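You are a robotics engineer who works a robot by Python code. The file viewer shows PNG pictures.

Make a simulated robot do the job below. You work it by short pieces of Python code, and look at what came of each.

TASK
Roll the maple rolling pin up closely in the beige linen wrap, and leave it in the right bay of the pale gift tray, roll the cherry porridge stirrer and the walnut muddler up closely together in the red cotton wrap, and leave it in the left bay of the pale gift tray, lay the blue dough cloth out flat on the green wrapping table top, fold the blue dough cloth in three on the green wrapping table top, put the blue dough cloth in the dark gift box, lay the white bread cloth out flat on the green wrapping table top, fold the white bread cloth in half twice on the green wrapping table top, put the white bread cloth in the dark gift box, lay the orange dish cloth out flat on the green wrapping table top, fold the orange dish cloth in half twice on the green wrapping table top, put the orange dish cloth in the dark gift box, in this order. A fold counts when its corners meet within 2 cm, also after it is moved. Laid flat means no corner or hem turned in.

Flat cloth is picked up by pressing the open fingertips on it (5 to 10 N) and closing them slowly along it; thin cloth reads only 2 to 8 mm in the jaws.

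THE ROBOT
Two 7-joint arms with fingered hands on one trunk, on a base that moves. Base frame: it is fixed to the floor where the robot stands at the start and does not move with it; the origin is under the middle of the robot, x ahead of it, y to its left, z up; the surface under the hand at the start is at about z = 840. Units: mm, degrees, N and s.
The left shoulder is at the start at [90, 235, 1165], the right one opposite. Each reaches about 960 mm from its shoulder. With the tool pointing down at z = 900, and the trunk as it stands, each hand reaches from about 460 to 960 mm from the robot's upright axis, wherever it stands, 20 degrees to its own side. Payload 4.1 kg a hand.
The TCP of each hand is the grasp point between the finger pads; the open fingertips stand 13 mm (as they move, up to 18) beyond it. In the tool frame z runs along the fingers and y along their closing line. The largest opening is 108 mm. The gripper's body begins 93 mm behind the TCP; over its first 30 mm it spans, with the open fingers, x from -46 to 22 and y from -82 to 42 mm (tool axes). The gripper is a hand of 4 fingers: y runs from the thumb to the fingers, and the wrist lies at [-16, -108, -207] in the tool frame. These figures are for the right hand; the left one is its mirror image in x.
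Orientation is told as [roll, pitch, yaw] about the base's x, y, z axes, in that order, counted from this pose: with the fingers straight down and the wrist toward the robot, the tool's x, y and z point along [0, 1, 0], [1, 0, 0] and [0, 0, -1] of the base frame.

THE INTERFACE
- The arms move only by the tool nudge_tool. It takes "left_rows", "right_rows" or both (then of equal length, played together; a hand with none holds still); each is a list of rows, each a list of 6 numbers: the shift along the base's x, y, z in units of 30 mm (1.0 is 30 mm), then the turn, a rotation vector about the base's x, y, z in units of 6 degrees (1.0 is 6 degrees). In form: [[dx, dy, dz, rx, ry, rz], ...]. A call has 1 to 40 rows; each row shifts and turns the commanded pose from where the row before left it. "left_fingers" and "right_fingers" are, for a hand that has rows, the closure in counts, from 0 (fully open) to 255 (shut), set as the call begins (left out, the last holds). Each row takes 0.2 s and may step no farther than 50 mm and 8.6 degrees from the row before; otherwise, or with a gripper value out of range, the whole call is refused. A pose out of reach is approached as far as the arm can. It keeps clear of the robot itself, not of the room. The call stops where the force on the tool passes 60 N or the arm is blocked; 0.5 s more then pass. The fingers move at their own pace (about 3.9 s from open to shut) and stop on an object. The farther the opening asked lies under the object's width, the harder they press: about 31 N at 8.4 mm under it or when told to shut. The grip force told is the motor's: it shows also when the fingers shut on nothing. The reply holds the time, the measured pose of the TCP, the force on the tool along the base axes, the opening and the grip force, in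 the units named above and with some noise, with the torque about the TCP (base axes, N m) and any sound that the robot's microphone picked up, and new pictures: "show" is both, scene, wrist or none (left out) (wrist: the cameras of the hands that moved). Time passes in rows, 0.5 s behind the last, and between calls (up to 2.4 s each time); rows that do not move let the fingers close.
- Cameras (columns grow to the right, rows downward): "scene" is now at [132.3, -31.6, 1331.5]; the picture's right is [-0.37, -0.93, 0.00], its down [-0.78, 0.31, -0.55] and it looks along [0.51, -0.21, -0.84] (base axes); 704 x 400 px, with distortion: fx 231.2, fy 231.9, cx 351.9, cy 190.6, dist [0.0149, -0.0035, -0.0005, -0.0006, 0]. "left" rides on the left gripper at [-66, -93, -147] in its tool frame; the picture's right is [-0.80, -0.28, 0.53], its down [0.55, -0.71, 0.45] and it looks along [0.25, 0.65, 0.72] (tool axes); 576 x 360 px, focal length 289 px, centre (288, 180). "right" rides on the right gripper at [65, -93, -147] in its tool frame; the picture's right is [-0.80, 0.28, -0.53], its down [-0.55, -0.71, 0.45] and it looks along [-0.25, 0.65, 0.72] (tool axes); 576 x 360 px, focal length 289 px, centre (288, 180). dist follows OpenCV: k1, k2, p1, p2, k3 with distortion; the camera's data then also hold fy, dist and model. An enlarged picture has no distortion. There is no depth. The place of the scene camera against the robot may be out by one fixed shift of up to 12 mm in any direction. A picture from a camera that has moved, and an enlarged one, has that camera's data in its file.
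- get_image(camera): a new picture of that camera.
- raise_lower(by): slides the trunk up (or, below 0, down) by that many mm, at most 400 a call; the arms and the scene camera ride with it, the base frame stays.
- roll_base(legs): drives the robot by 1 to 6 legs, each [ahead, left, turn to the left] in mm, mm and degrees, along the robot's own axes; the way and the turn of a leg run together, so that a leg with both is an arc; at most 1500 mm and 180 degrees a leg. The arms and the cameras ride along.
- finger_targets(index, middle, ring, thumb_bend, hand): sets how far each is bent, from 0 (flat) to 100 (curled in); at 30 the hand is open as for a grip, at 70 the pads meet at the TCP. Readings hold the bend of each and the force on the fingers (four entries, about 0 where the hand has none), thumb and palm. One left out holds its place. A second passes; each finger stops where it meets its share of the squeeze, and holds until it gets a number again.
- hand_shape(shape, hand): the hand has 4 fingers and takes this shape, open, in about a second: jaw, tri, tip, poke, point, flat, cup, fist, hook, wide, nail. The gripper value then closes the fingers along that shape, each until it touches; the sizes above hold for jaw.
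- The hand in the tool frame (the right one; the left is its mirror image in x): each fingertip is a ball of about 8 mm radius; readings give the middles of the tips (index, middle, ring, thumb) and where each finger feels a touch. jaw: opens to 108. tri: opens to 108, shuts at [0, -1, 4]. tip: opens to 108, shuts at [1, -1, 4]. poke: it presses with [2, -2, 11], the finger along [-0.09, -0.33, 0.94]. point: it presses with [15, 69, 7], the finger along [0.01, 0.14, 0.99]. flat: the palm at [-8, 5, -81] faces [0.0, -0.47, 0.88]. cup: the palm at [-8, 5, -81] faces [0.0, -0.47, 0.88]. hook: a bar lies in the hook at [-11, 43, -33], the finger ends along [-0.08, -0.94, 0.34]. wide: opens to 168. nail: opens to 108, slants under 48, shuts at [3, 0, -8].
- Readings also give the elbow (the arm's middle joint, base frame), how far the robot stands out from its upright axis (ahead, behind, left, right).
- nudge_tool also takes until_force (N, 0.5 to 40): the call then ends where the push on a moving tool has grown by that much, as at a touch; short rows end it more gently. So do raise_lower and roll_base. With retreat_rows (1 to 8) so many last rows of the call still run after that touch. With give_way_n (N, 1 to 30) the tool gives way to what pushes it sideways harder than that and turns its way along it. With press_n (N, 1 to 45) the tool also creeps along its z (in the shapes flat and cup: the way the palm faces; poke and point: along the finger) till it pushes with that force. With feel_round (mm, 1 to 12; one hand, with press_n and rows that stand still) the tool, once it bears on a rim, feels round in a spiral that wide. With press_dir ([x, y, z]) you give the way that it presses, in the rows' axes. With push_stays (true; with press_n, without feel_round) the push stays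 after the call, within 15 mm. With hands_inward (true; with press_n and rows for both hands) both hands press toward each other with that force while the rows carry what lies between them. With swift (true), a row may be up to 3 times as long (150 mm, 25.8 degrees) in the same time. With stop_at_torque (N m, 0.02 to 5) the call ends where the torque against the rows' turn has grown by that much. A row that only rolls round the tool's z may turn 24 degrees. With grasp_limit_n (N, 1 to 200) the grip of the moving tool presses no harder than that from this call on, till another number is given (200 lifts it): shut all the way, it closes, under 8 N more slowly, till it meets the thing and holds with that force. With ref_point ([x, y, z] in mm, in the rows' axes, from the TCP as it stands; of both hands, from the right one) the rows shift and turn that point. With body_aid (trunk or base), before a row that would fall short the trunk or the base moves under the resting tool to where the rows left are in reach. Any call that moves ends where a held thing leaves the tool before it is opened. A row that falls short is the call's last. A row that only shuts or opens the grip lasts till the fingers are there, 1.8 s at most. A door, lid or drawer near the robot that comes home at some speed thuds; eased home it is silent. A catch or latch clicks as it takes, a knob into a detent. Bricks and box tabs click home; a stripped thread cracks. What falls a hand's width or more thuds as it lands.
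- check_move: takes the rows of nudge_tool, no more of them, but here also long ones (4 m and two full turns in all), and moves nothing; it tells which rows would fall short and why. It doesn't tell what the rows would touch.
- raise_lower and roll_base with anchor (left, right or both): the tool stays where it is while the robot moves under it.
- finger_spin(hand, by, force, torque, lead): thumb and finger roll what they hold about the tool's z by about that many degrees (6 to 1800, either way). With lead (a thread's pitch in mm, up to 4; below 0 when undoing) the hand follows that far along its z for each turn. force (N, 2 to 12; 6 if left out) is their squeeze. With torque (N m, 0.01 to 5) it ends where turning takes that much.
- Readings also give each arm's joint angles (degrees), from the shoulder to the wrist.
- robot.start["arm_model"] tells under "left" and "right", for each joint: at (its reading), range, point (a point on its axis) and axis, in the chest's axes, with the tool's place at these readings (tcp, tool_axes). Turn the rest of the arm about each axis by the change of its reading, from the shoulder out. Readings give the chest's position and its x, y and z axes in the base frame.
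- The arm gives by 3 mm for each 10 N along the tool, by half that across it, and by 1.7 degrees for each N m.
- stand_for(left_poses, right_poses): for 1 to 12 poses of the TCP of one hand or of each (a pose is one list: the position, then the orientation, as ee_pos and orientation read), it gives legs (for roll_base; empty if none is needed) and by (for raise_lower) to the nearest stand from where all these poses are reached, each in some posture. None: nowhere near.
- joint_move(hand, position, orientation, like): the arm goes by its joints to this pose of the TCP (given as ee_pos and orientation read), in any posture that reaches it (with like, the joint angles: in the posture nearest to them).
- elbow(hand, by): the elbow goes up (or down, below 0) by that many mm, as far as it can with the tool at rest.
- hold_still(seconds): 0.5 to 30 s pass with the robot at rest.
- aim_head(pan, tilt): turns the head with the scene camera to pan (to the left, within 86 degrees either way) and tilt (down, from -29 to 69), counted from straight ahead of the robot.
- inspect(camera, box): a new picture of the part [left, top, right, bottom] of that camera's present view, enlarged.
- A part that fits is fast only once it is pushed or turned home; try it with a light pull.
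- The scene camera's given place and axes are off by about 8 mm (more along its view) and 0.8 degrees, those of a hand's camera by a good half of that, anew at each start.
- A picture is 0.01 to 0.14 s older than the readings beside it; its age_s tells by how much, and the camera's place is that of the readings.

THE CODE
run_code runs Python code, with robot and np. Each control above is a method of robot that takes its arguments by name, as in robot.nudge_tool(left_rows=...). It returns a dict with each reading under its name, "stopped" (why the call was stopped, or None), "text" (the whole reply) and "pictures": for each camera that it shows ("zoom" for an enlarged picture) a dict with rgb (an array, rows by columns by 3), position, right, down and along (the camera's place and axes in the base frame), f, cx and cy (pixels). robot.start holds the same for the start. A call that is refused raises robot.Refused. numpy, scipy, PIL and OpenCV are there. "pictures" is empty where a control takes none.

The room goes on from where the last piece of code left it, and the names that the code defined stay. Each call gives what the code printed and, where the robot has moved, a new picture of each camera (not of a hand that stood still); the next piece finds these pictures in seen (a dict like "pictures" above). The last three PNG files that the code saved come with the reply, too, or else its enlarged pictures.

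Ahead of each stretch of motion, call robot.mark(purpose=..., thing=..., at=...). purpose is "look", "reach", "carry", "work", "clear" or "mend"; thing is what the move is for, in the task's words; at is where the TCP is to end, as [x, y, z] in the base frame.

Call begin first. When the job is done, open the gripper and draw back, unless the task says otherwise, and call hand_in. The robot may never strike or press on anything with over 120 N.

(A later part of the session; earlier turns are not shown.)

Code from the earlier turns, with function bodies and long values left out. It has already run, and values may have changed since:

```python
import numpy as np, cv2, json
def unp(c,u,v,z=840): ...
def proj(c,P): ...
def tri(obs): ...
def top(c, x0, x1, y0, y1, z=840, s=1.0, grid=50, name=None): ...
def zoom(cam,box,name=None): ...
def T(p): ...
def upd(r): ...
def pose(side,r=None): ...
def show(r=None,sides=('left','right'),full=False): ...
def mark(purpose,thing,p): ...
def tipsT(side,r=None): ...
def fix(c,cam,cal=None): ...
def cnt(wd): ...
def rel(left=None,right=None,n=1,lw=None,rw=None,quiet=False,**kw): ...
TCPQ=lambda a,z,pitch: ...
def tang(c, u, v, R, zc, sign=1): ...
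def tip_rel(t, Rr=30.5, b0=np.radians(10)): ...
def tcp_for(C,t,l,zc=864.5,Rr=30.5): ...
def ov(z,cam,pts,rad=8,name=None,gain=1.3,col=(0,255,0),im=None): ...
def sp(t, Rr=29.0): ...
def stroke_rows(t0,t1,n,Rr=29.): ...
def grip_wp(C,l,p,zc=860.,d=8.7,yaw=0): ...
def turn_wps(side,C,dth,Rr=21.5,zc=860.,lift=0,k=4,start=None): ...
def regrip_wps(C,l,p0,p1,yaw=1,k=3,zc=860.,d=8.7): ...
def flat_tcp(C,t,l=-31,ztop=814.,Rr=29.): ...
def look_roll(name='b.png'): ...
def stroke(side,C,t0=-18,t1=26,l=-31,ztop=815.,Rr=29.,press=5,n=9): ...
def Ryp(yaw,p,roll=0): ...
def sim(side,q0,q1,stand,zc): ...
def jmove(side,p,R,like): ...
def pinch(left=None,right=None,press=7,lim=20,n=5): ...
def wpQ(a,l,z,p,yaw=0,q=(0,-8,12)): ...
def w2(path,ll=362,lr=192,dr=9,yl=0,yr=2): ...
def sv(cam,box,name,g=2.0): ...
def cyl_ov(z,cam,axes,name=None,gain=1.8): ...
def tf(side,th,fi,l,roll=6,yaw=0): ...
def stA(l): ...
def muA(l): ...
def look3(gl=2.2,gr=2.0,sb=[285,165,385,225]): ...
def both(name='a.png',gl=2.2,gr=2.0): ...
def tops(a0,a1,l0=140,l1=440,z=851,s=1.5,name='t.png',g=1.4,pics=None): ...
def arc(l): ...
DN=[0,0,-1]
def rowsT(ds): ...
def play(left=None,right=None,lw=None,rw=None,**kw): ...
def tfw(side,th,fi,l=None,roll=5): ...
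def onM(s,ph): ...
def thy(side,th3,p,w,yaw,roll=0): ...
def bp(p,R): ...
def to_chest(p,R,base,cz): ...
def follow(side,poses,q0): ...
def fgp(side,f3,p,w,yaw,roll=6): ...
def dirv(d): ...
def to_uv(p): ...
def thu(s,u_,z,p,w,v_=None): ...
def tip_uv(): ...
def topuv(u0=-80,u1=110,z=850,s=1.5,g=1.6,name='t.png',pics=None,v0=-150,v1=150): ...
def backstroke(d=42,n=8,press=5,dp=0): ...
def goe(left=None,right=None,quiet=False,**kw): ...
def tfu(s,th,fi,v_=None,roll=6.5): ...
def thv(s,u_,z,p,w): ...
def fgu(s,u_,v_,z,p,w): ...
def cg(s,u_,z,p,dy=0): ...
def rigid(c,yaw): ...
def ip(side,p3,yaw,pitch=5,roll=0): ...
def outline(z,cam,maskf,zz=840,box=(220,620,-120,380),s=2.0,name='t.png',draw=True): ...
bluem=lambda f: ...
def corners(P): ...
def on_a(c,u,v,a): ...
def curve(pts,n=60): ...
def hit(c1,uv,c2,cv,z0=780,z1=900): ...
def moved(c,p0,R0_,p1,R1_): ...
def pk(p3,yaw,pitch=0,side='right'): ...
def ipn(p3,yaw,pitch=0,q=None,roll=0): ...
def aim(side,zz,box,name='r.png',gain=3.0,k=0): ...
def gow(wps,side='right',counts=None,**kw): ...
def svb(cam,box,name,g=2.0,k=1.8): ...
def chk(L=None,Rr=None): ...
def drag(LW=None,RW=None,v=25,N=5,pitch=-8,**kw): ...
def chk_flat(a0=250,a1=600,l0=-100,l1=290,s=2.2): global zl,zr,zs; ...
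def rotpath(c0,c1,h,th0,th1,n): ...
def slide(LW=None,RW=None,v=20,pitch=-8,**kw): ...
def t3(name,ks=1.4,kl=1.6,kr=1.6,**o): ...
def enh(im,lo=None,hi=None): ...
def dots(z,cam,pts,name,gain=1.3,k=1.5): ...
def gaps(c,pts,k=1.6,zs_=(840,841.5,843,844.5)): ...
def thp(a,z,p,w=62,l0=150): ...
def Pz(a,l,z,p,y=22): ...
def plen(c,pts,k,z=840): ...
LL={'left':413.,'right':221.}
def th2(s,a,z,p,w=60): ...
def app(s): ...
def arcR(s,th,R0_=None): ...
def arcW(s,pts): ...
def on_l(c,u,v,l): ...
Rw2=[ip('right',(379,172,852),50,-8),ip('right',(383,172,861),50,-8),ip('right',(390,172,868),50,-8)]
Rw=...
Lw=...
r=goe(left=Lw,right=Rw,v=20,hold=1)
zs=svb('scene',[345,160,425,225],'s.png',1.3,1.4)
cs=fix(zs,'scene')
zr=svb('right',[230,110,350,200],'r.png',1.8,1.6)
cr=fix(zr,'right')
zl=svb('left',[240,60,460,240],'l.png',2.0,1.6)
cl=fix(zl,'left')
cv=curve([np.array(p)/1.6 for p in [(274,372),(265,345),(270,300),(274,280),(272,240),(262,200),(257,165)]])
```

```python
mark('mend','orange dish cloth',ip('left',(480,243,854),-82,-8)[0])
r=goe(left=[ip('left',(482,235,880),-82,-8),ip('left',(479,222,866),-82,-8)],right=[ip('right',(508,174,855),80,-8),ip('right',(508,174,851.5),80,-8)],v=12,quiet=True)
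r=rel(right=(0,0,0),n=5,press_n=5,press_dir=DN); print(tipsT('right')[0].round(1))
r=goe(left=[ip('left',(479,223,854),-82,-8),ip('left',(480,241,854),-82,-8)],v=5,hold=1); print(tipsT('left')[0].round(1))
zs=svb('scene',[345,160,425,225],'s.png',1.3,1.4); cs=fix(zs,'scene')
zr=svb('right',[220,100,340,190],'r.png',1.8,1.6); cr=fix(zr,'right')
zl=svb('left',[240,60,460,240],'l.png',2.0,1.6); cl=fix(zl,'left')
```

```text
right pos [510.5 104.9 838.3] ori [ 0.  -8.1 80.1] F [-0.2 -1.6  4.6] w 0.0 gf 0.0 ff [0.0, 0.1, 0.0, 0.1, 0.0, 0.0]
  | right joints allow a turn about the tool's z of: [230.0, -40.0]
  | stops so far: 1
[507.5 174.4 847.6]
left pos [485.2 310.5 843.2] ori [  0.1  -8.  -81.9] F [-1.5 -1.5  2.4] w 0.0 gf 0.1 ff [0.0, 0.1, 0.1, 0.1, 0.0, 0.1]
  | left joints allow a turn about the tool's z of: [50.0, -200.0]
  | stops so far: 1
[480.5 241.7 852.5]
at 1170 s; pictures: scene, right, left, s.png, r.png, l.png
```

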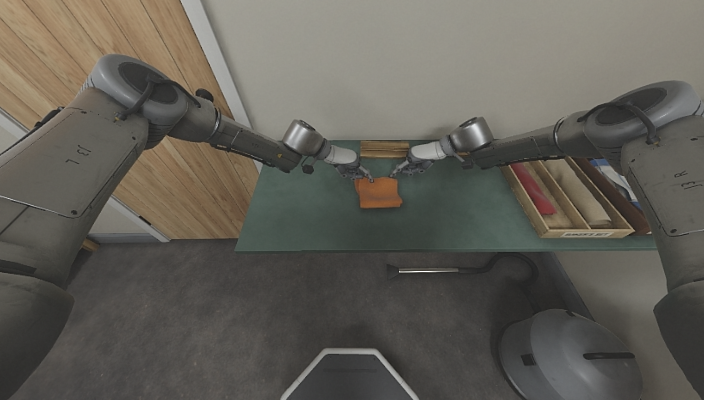

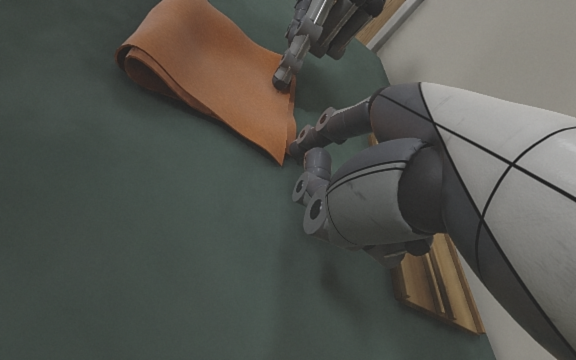

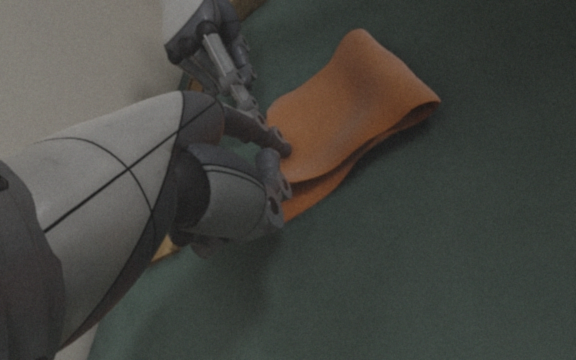

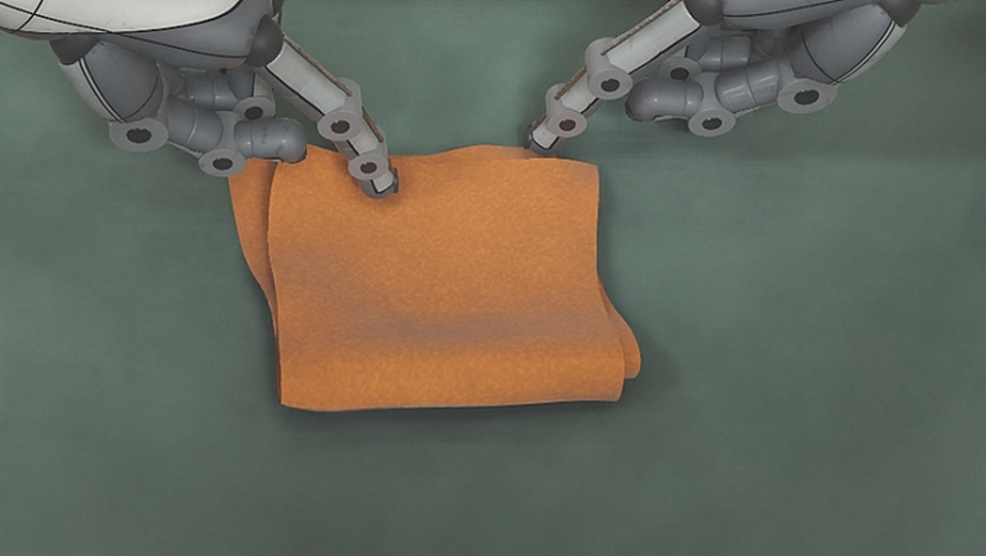

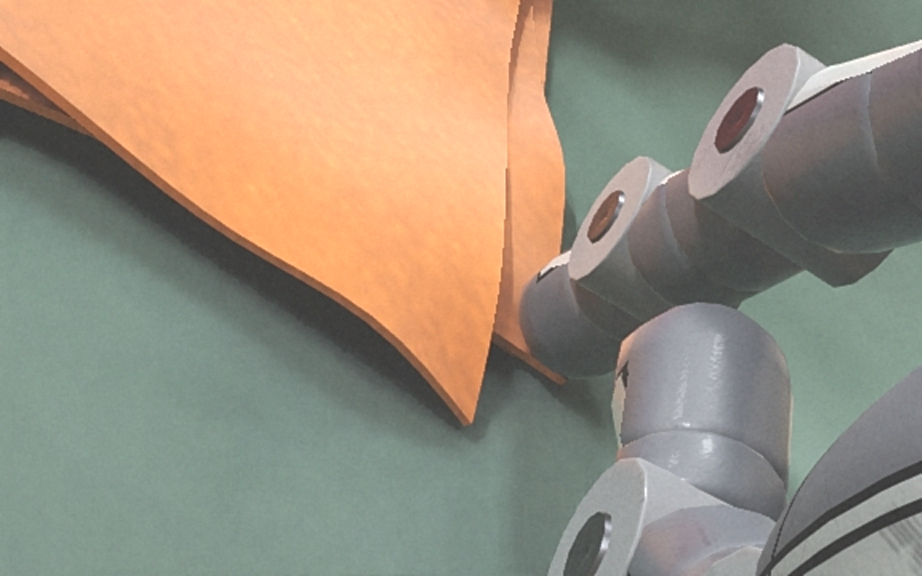

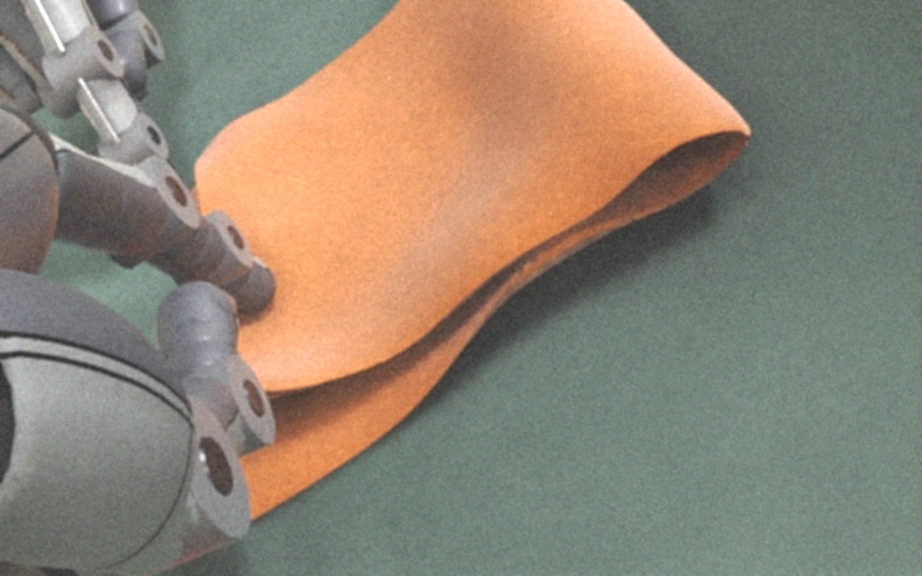

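```python
r=rel(left=(0,0,0),n=7,press_n=5,press_dir=DN); t=tipsT('left')[0]; print(t.round(1))
d=np.array([-.3,.954])
p,R=pose('left')
r=goe(left=[(p+[*(d*1.5),0.6],R),(p+[*(d*16),0.6],R)],v=3.5,hold=1); print(tipsT('left')[0].round(1),tipsT('right')[0].round(1))
zs=svb('scene',[345,160,425,225],'s.png',1.3,1.4); cs=fix(zs,'scene')
zr=svb('right',[220,100,340,190],'r.png',1.8,1.6); cr=fix(zr,'right')
zl=svb('left',[240,60,460,240],'l.png',2.0,1.6); cl=fix(zl,'left')
```

```text
left pos [485.2 310.1 841. ] ori [  0.1  -8.2 -81.9] F [-0.9  0.1  4.1] w 0.0 gf 0.0 ff [0.0, 0.0, 0.0, 0.0, 0.0, 0.0]
  | left joints allow a turn about the tool's z of: [50.0, -200.0]
  | stops so far: 1
[480.4 241.3 850.5]
left pos [480.8 324.9 841. ] ori [ -0.4  -8.3 -82.3] F [-1.  -2.1  3.9] w 0.0 gf 0.0 ff [0.0, 0.1, 0.1, 0.0, 0.1, 0.0]
  | left joints allow a turn about the tool's z of: [60.0, -210.0]
  | stops so far: 1
[475.5 256.2 850.7] [506.6 174.7 848.3]
at 1174 s; pictures: scene, right, left, s.png, r.png, l.png
```

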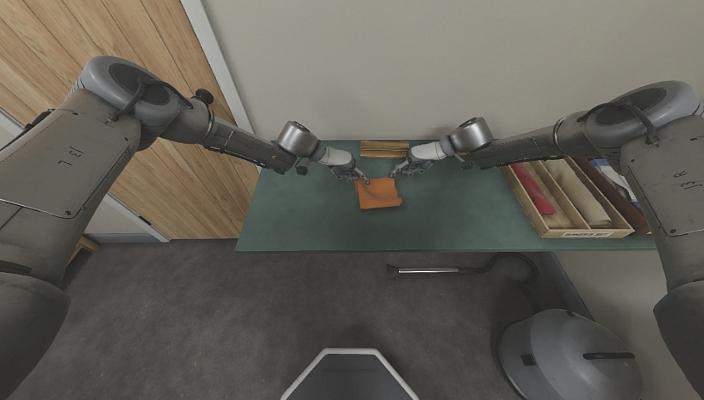

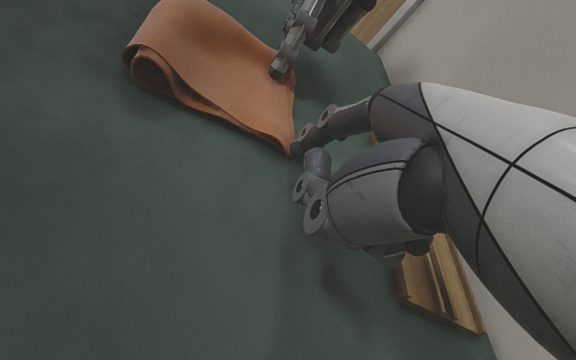

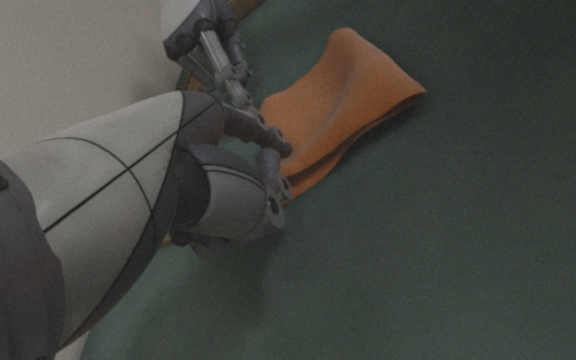

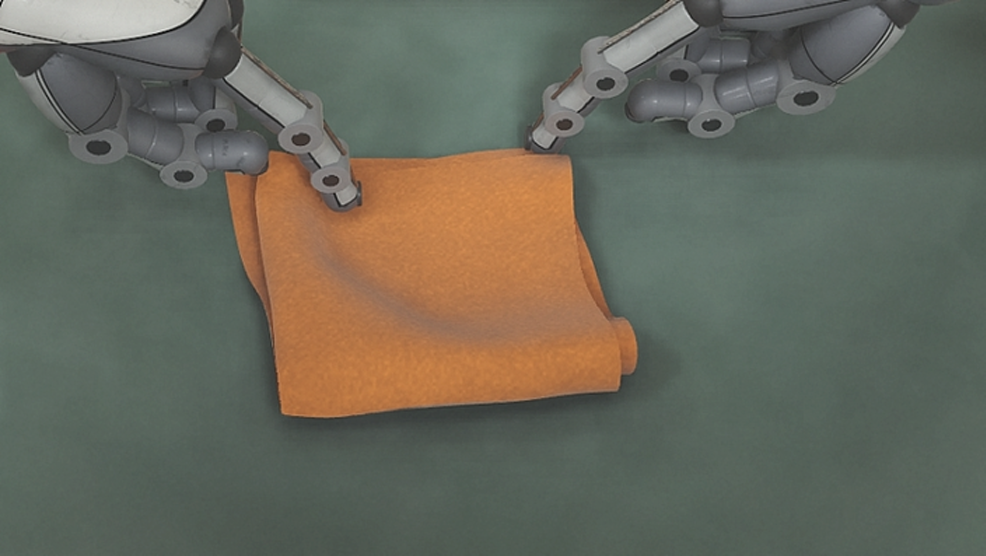

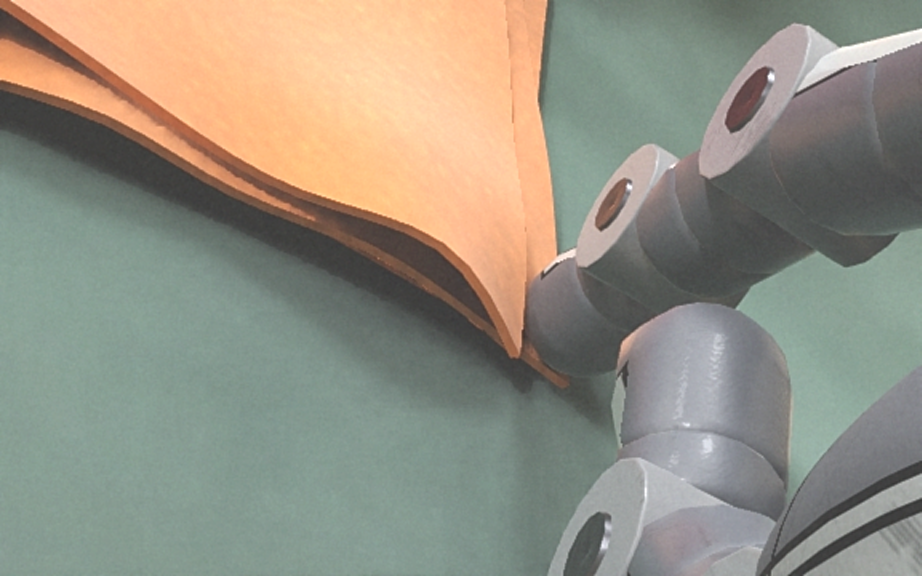

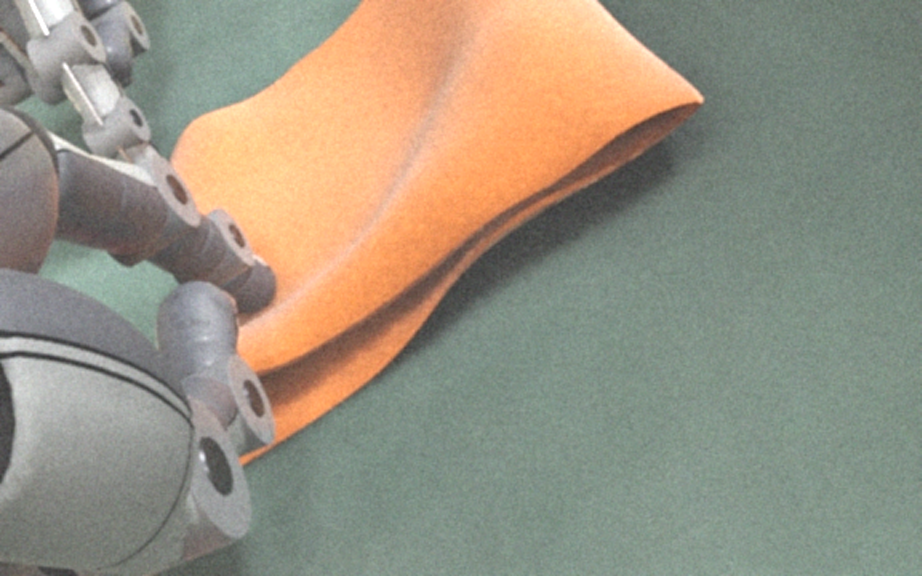

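```python
p,R=pose('left')
r=goe(left=[(p+[*(d*4),0],R)],v=3,quiet=True)
mark('clear','orange dish cloth',ip('right',(512,150,880),78,-16)[0])
tl=tipsT('left')[0]; pr=pose('right')
r=goe(left=[ip('left',(tl[0],tl[1]+1,860),-82,-8),ip('left',(tl[0]-3,tl[1]+3,878),-82,-8),ip('left',(tl[0]-15,tl[1]+12,895),-82,-8)],right=[pr,ip('right',(509,173,862),80,-9),ip('right',(514,152,878),79,-16)],v=9,hold=2)
zs=svb('scene',[345,160,425,225],'s.png',1.3,1.4); cs=fix(zs,'scene')
c=fix(zoom('right',[0,0,576,360]),'right'); uv=proj(c,np.array([503,165,842.]))
zr=svb('right',[uv[0]-40,uv[1]-28,uv[0]+40,uv[1]+28],'r.png',2.0,1.6); cr=fix(zr,'right')
za=svb('scene',[385,170,405,190],'a.png',1.5,1.4); ca=fix(za,'scene')
```

```text
left pos [464.2 341.6 884.6] ori [  0.2  -7.9 -81.9] F [-0.6 -1.7  1.7] w 0.0 gf 0.1 ff [0.0, 0.1, 0.0, 0.0, 0.0, 0.1]
right pos [515.6  84.7 857.6] ori [ -0.1 -15.6  78.9] F [1.7 0.4 0.4] w 103.7 gf 0.0 ff [0.0, 0.0, 0.0, 0.0, 0.0, 0.0]
  | left joints allow a turn about the tool's z of: [360.0, -180.0]
  | right joints allow a turn about the tool's z of: [220.0, -40.0]
  | stops so far: 1
at 1177 s; pictures: scene, right, left, s.png, r.png, a.png
```

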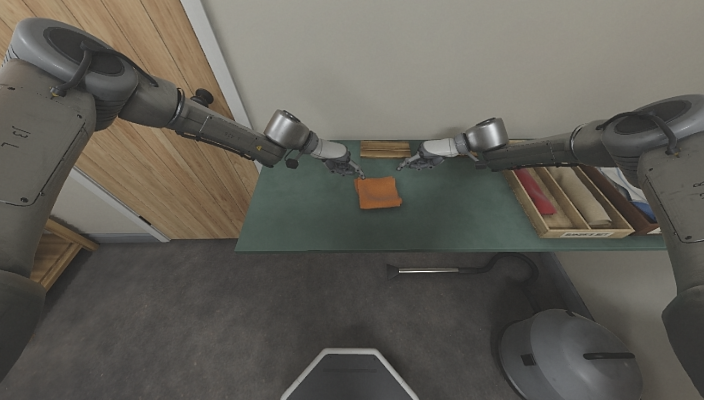

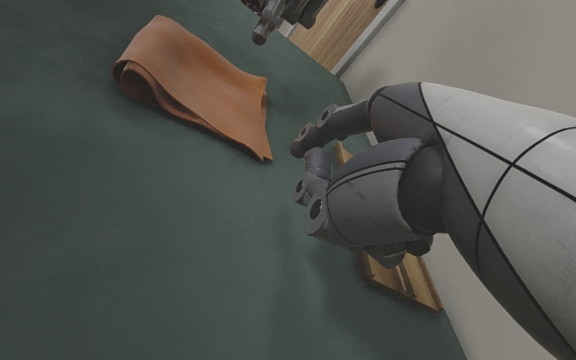

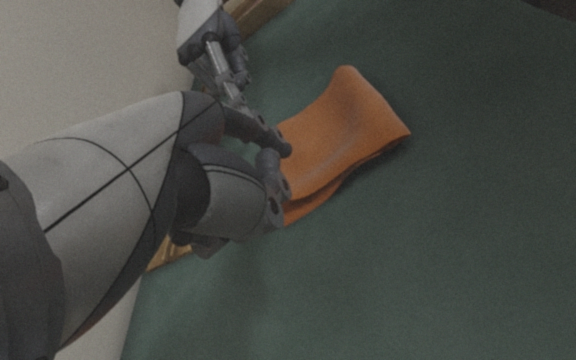

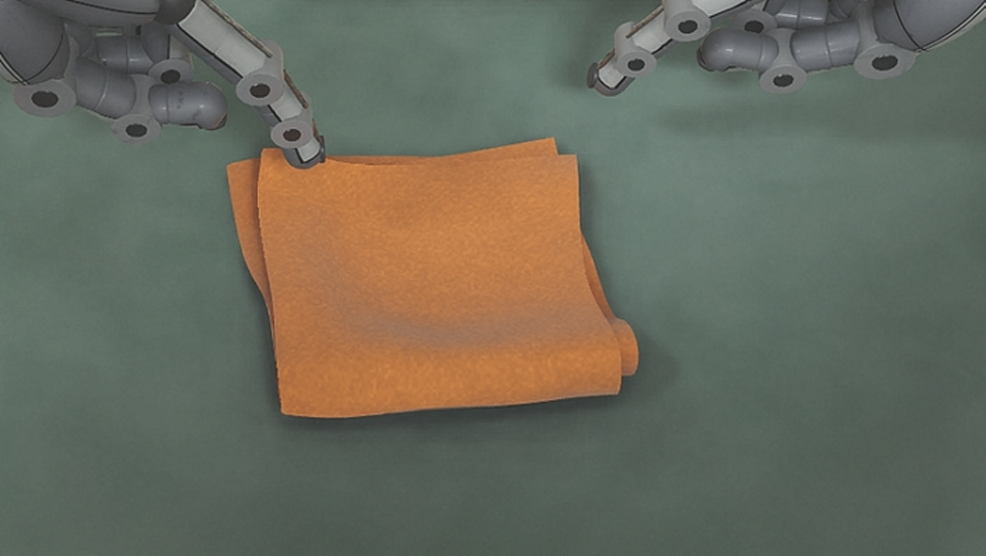

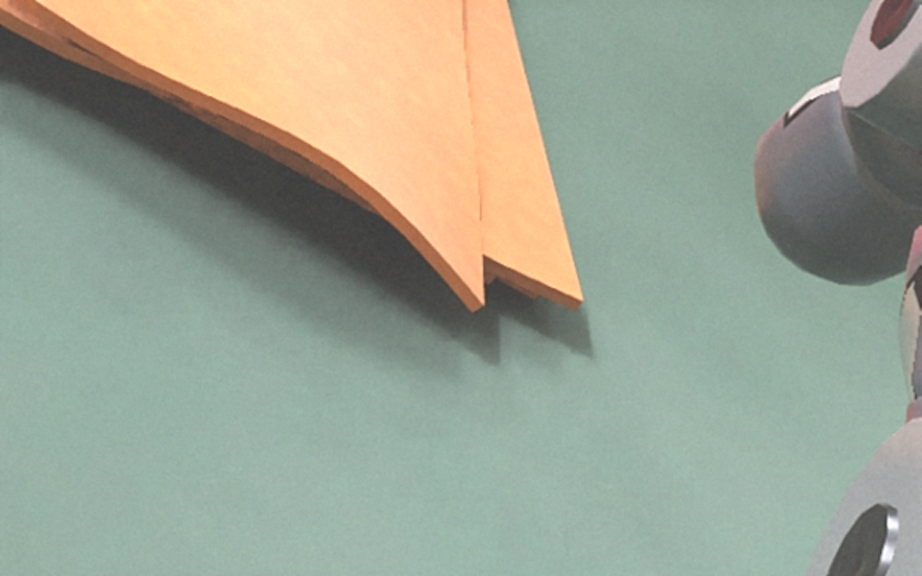

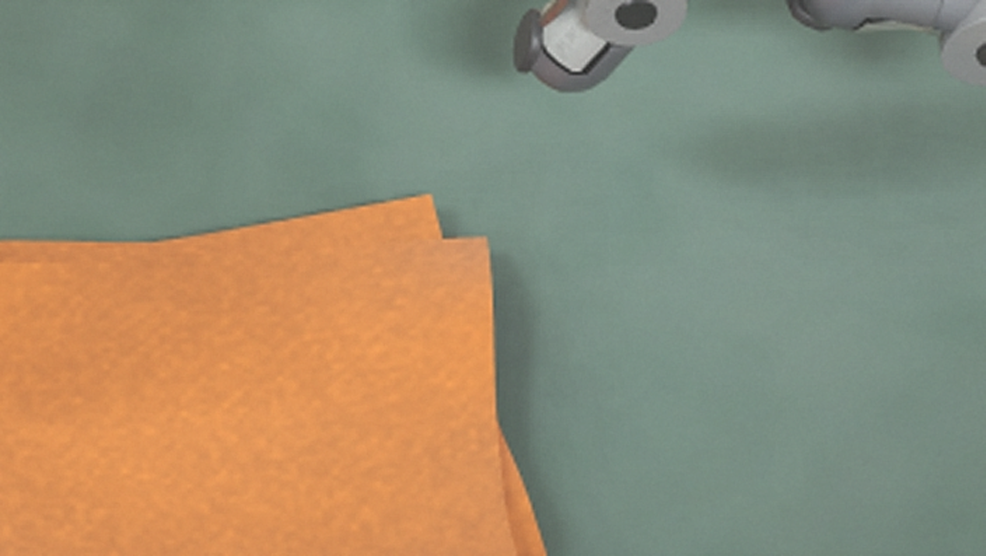

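```python
c3=tri([(ca,431/1.4,194/1.4),(cr,582/1.6,302/1.6)])[0]; c4=tri([(ca,487/1.4,237/1.4),(cr,482/1.6,307/1.6)])[0]
c1=on_l(cr,538/1.6,296/1.6,c3[1]+2); c2=on_l(cr,496/1.6,279/1.6,c3[1]+1)
P=[c1,c2,c3,c4]; print(np.round(P,1).tolist()); print({f'{i+1}-{j+1}':round(float(np.linalg.norm(P[i]-P[j])),1) for i in range(4) for j in range(i+1,4)})
top(cs,360,540,130,320,z=843,s=4.5,grid=10,name='t.png');
```

```text
[[510.3, 170.2, 841.8], [506.1, 169.2, 841.9], [511.8, 168.2, 843.6], [502.3, 160.3, 843.7]]
{'1-2': 4.3, '1-3': 3.1, '1-4': 12.9, '2-3': 6.0, '2-4': 9.9, '3-4': 12.4}
at 1177 s; pictures: t.png
```

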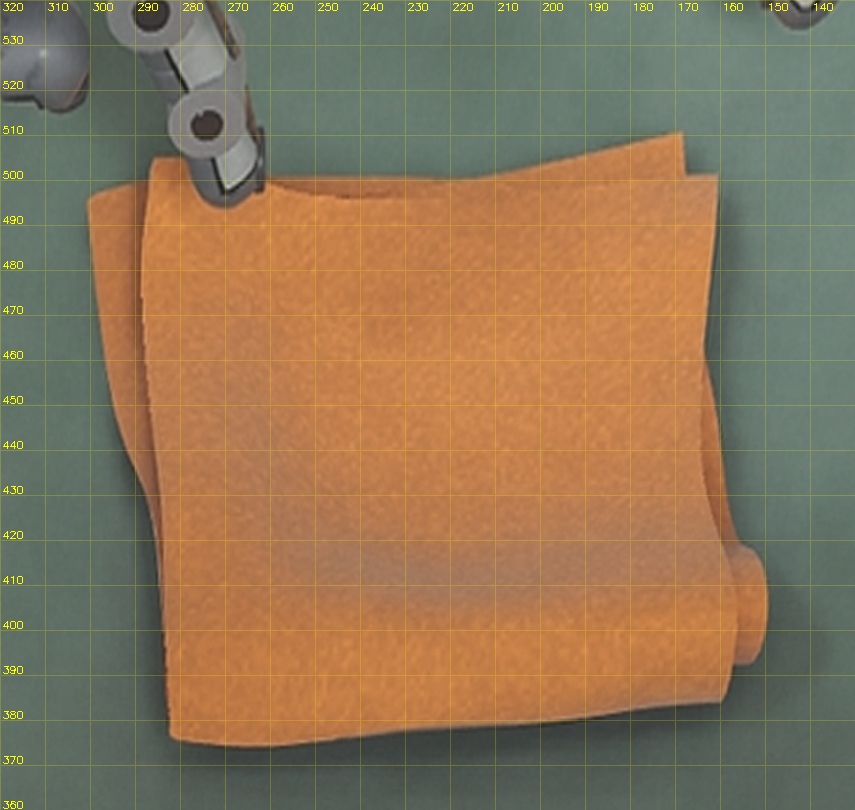

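```python
Rw=[ip('right',(486,205,876),76,-10),ip('right',(478,216,862),75,-8),ip('right',(478,216,850),75,-8)]
Lw=[ip('left',(425,258,890),-78,-8),ip('left',(413,249,874),-75,-8),ip('left',(412,248,851),-75,-8)]
mark('reach','orange dish cloth',Rw[-1][0])
r=goe(left=Lw,right=Rw,v=14,quiet=True)
r=rel(left=(0,0,0),right=(0,0,0),n=5,press_n=5.5,press_dir=DN)
tl,tr=tipsT('left')[0],tipsT('right')[0]; print(tl,tr)
c0=(tl[:2]+tr[:2])/2; h=np.linalg.norm(tl[:2]-tr[:2])/2; th0=np.degrees(np.arctan2(*(tl[:2]-tr[:2])[::-1])); th1=th0-90
d=np.array([np.cos(np.radians(th1)),np.sin(np.radians(th1))])*h
c2=np.array([254,202])+d; c1=c2+[48,2]
L,Rr=rotpath(c0,c1,h,th0,th1,7); L.append(c2+d); Rr.append(c2-d)
n=len(L); LW=[(*p,-75+8*i/(n-1)) for i,p in enumerate(L)][1:]; RW=[(*p,75-27*i/(n-1)) for i,p in enumerate(Rr)][1:]
print(np.round(LW).tolist(),np.round(RW).tolist())
Fl,Fr=T(r['left_ft_force'])[2],T(r['right_ft_force'])[2]
rc=chk([ip('left',(a,l,850),y,-8) for a,l,y in LW],[ip('right',(a,l,850),y,-8) for a,l,y in RW])
za=svb('scene',[345,160,425,225],'a.png',1.3,1.4)
if 'every row is in reach' in rc['text'] and Fl>4 and Fr>3:
    mark('carry','orange dish cloth',ip('right',(254,202,850),48,-8)[0])
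    r=slide(LW,RW,v=15)
zs=svb('scene',[335,195,425,275],'s.png',1.3,1.4); cs=fix(zs,'scene')
zr=svb('right',[160,40,400,260],'r.png',1.7,1.6); cr=fix(zr,'right')
```

```text
left pos [408.3 317.5 839.6] ori [ -0.2  -8.  -75.1] F [-1.2 -0.8  4.6] w 103.7 gf 0.1 ff [0.0, 0.0, 0.0, 0.0, 0.0, 0.1]
right pos [474.7 147.5 839.3] ori [-0.1 -8.5 75.1] F [-0.5 -0.8  5.5] w 103.7 gf 0.0 ff [0.0, 0.0, 0.0, 0.0, 0.1, 0.0]
  | left joints allow a turn about the tool's z of: [230.0, -160.0]
  | right joints allow a turn about the tool's z of: [190.0, -360.0]
  | stops so far: 1
[410.93397706 248.8148766  850.29036388] [477.7905731  217.14305669 850.26434111]
[[395.0, 258.0, -74.0], [381.0, 265.0, -73.0], [369.0, 270.0, -72.0], [357.0, 273.0, -70.0], [346.0, 273.0, -69.0], [334.0, 271.0, -68.0], [286.0, 269.0, -67.0]] [[451.0, 210.0, 71.0], [423.0, 204.0, 67.0], [394.0, 200.0, 63.0], [363.0, 199.0, 60.0], [332.0, 200.0, 56.0], [302.0, 204.0, 52.0], [254.0, 202.0, 48.0]]
every row is in reach
left pos [273.1 336.4 839.7] ori [  0.2  -8.4 -67. ] F [0.4 0.1 5.8] w 103.7 gf 0.0 ff [0.0, 0.0, 0.1, 0.0, 0.1, 0.0]
right pos [220.4 142.8 840.4] ori [-0.  -8.2 47.5] F [ 2.4 -1.1  7.4] w 0.0 gf 0.0 ff [0.0, 0.1, 0.0, 0.2, 0.1, 0.0]
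  | left joints allow a turn about the tool's z of: [190.0, -120.0]
  | right joints allow a turn about the tool's z of: [80.0, -250.0]
  | stops so far: 1
tips [[285.9, 269.6, 850.2], [255.1, 203.4, 849.8]] elbows [[195.0, 778.0, 1164.0], [44.0, -263.0, 1165.0]]
at 1185 s; pictures: scene, right, left, a.png, s.png, r.png
```

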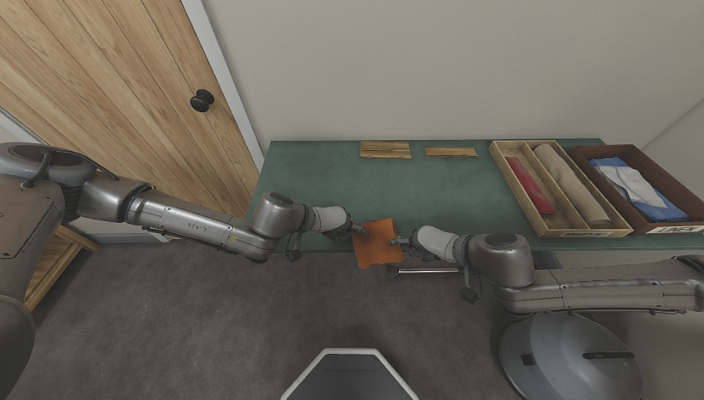

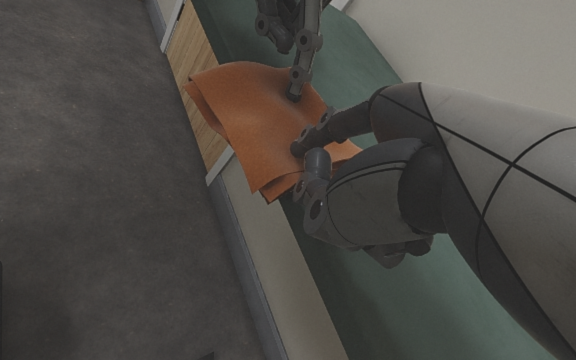

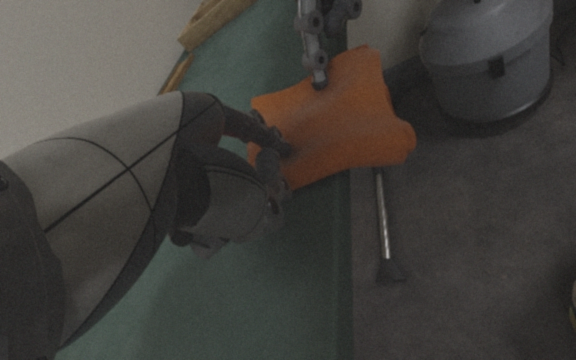

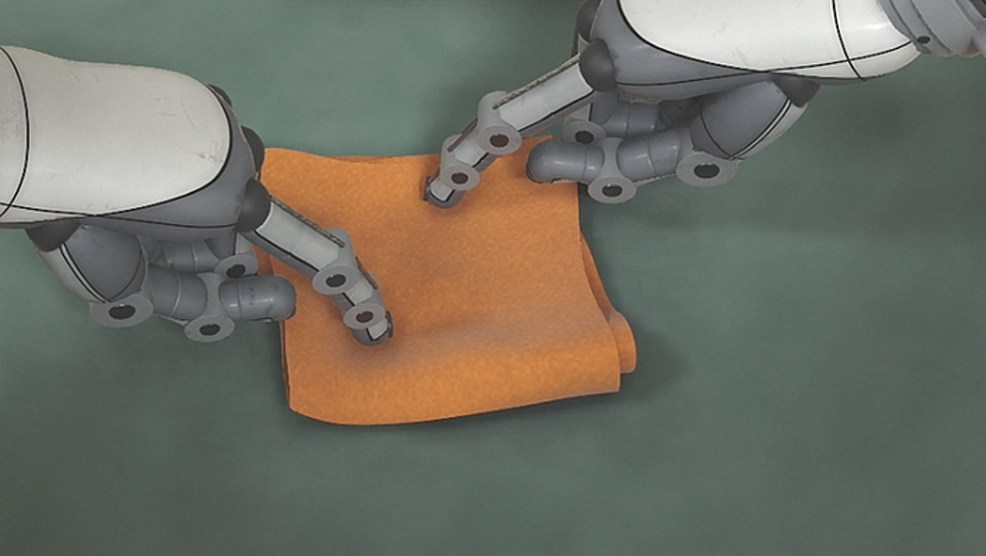

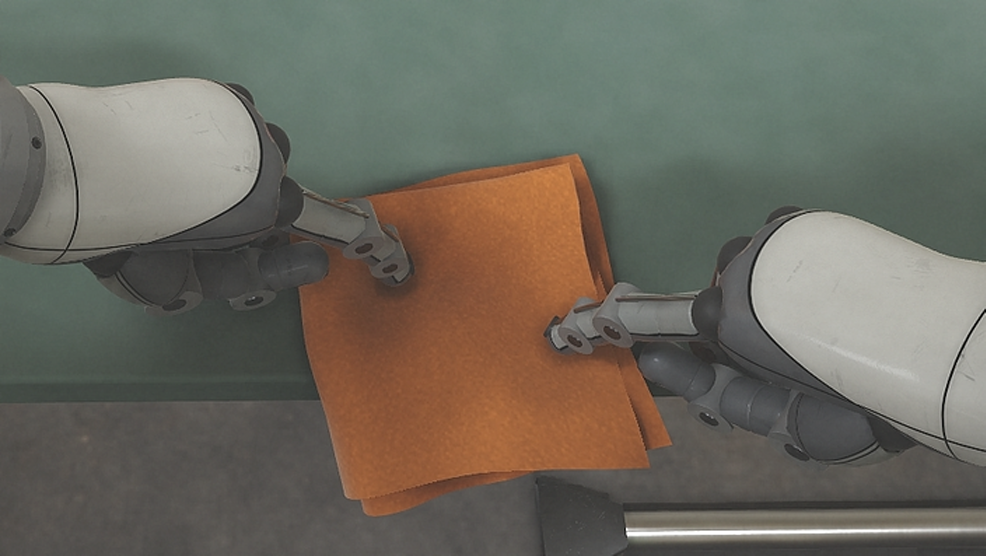

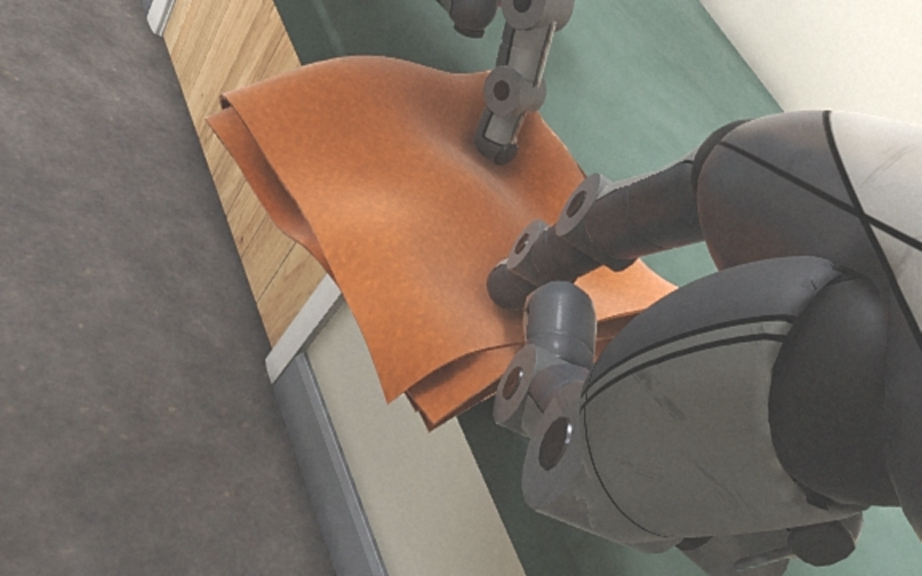

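```python
t3('c4',s=(648,467),r=(388,403)); t3('c3',s=(671,445),r=(429,431)); t3('loop outer',s=(346,498),r=(222,97)); t3('loop inner',s=(368,515),r=(206,120))
LL['right']=211.
W1=[ip('right',(254,201,868),46,-8),(np.array([215,180,905.]),Ryp(26,-22))]; W2=app('right')[1]
mark('reach','orange dish cloth',W2[-1][0])
r=goe(right=W1,v=22,quiet=True)
r=upd(robot.hand_shape(shape='jaw',hand='right'))
r=goe(right=W2,rw=66,v=20,w=6,hold=1,grasp_limit_n=12)
zr=svb('right',[120,140,400,340],'r.png',2.2,1.6); cr=fix(zr,'right')
zs=svb('scene',[335,195,425,275],'s.png',1.3,1.4); cs=fix(zs,'scene')
zl=svb('left',[260,20,480,220],'l.png',2.4,1.6); cl=fix(zl,'left')
```

```text
c4 [207.3 174.2 836. ] [[1.3, -2.9], [-4.3, -0.5]]
c3 [214.9 164.6 837.8] [[1.1, -2.1], [-3.3, -0.5]]
loop outer [201.2 290.  823.9] [[0.9, -4.2], [-4.9, -0.4]]
loop inner [195.3 281.7 820.9] [[0.7, -3.7], [-4.4, -0.3]]
right pos [210.8 208.6 832.8] ori [  0.4 -65.8  21.5] F [ 1.6 -1.1 -1.1] w 66.0 gf 0.1 ff [0.0, 0.0, 0.0, 0.1, 0.1, 0.0]
  | right joints allow a turn about the tool's z of: [170.0, -90.0]
  | stops so far: 1
at 1191 s; pictures: scene, right, left, r.png, s.png, l.png
```

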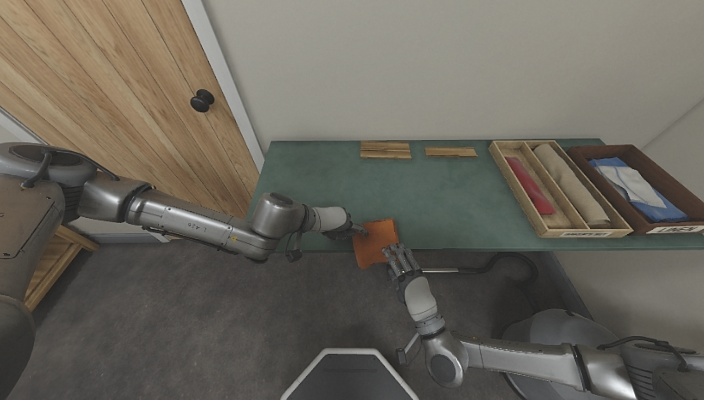

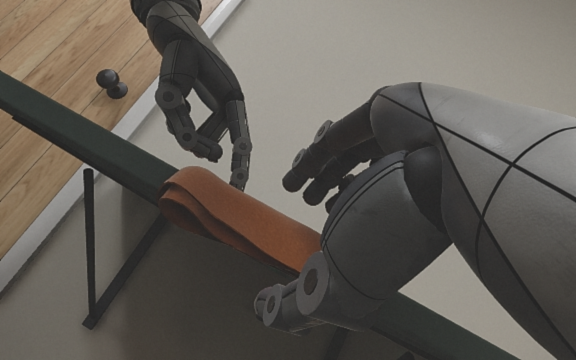

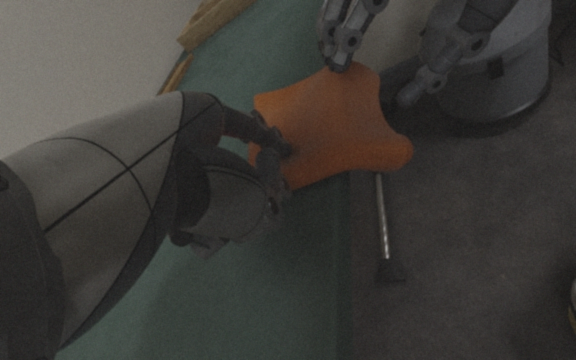

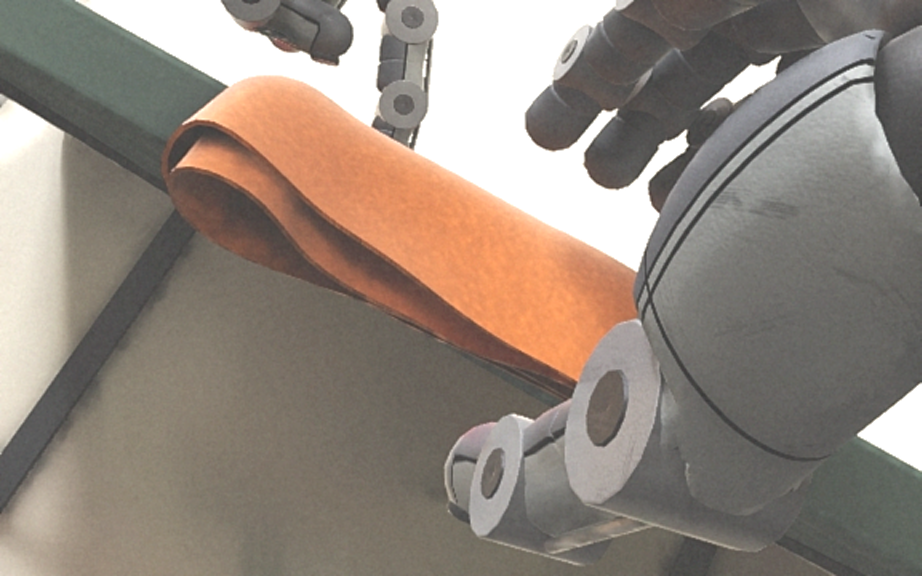

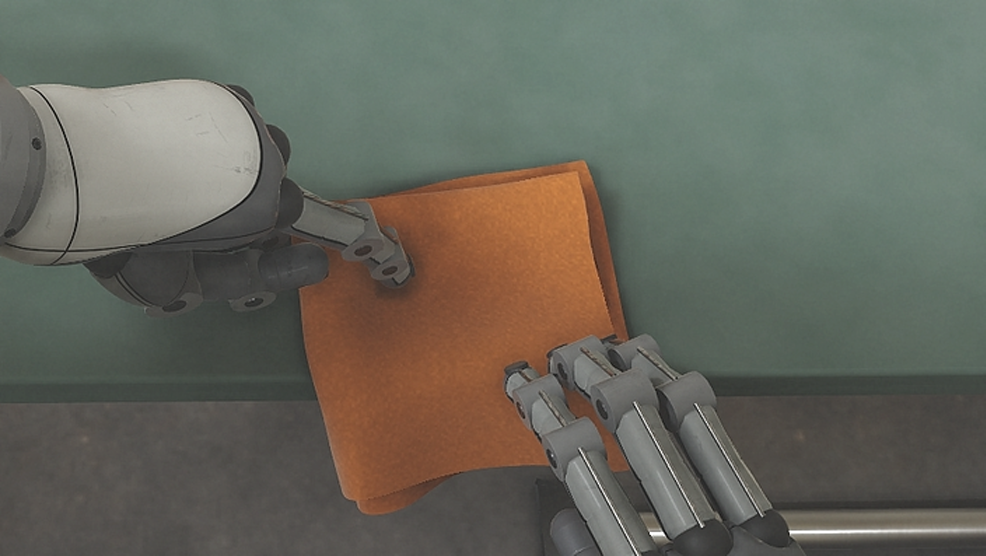

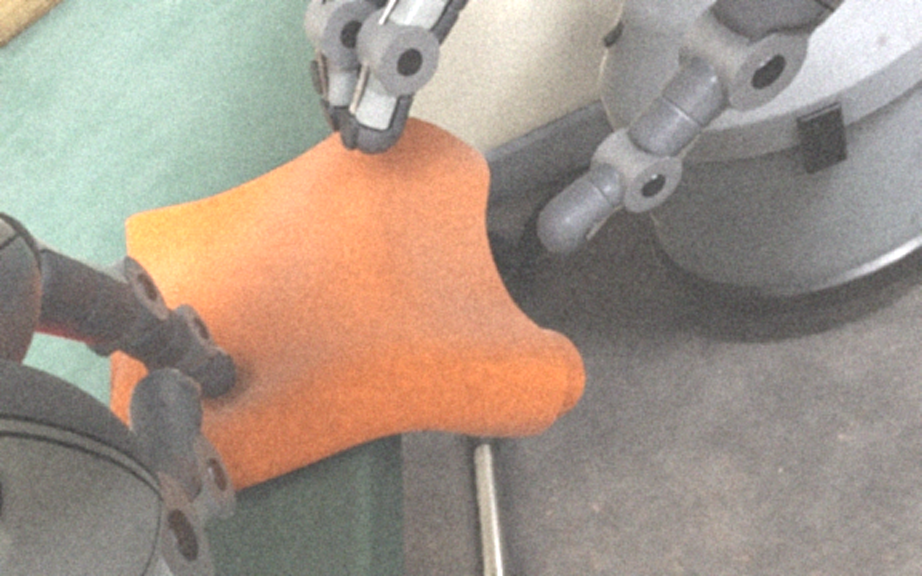

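```python
show(); print(on_a(cr,500/1.6,368/1.6,228).round())
s='right'
W=[th2(s,207,792,-66,66),th2(s,242,792,-66,66),th2(s,240,800,-66,66),th2(s,231,808,-66,66),th2(s,226,817,-65,66),th2(s,224,826,-64,66)]
mark('reach','orange dish cloth',(226,212.5,848))
r=goe(right=W,v=8,hold=1)
zr=svb('right',[160,200,360,340],'r.png',2.2,1.6); cr=fix(zr,'right')
zs=svb('scene',[335,195,425,275],'s.png',1.3,1.4); cs=fix(zs,'scene')
zl=svb('left',[260,20,480,220],'l.png',2.4,1.6); cl=fix(zl,'left')
```

```text
left pos [272.7 336.5 839.3] ori [  0.2  -8.3 -67.1] F [-0.7 -0.6  4.4] w 103.7 gf 0.0 ff [0.1, 0.0, 0.1, 0.1, 0.0, 0.0]
right pos [210.8 208.6 832.8] ori [  0.4 -65.8  21.5] F [ 1.6 -1.1 -1.1] w 66.0 gf 0.1 ff [0.0, 0.0, 0.0, 0.1, 0.1, 0.0]
  | right joints allow a turn about the tool's z of: [170.0, -90.0]
  | stops so far: 1
[228. 207. 809.]
right pos [237.9 219.3 863.8] ori [ -0.3 -64.   22.2] F [ 2.1 -0.9 -4.1] w 66.0 gf 0.1 ff [0.0, 0.0, 0.0, 0.0, 0.1, 0.0]
  | right joints allow a turn about the tool's z of: [170.0, -90.0]
  | stops so far: 1
at 1195 s; pictures: scene, right, r.png, s.png, l.png
```

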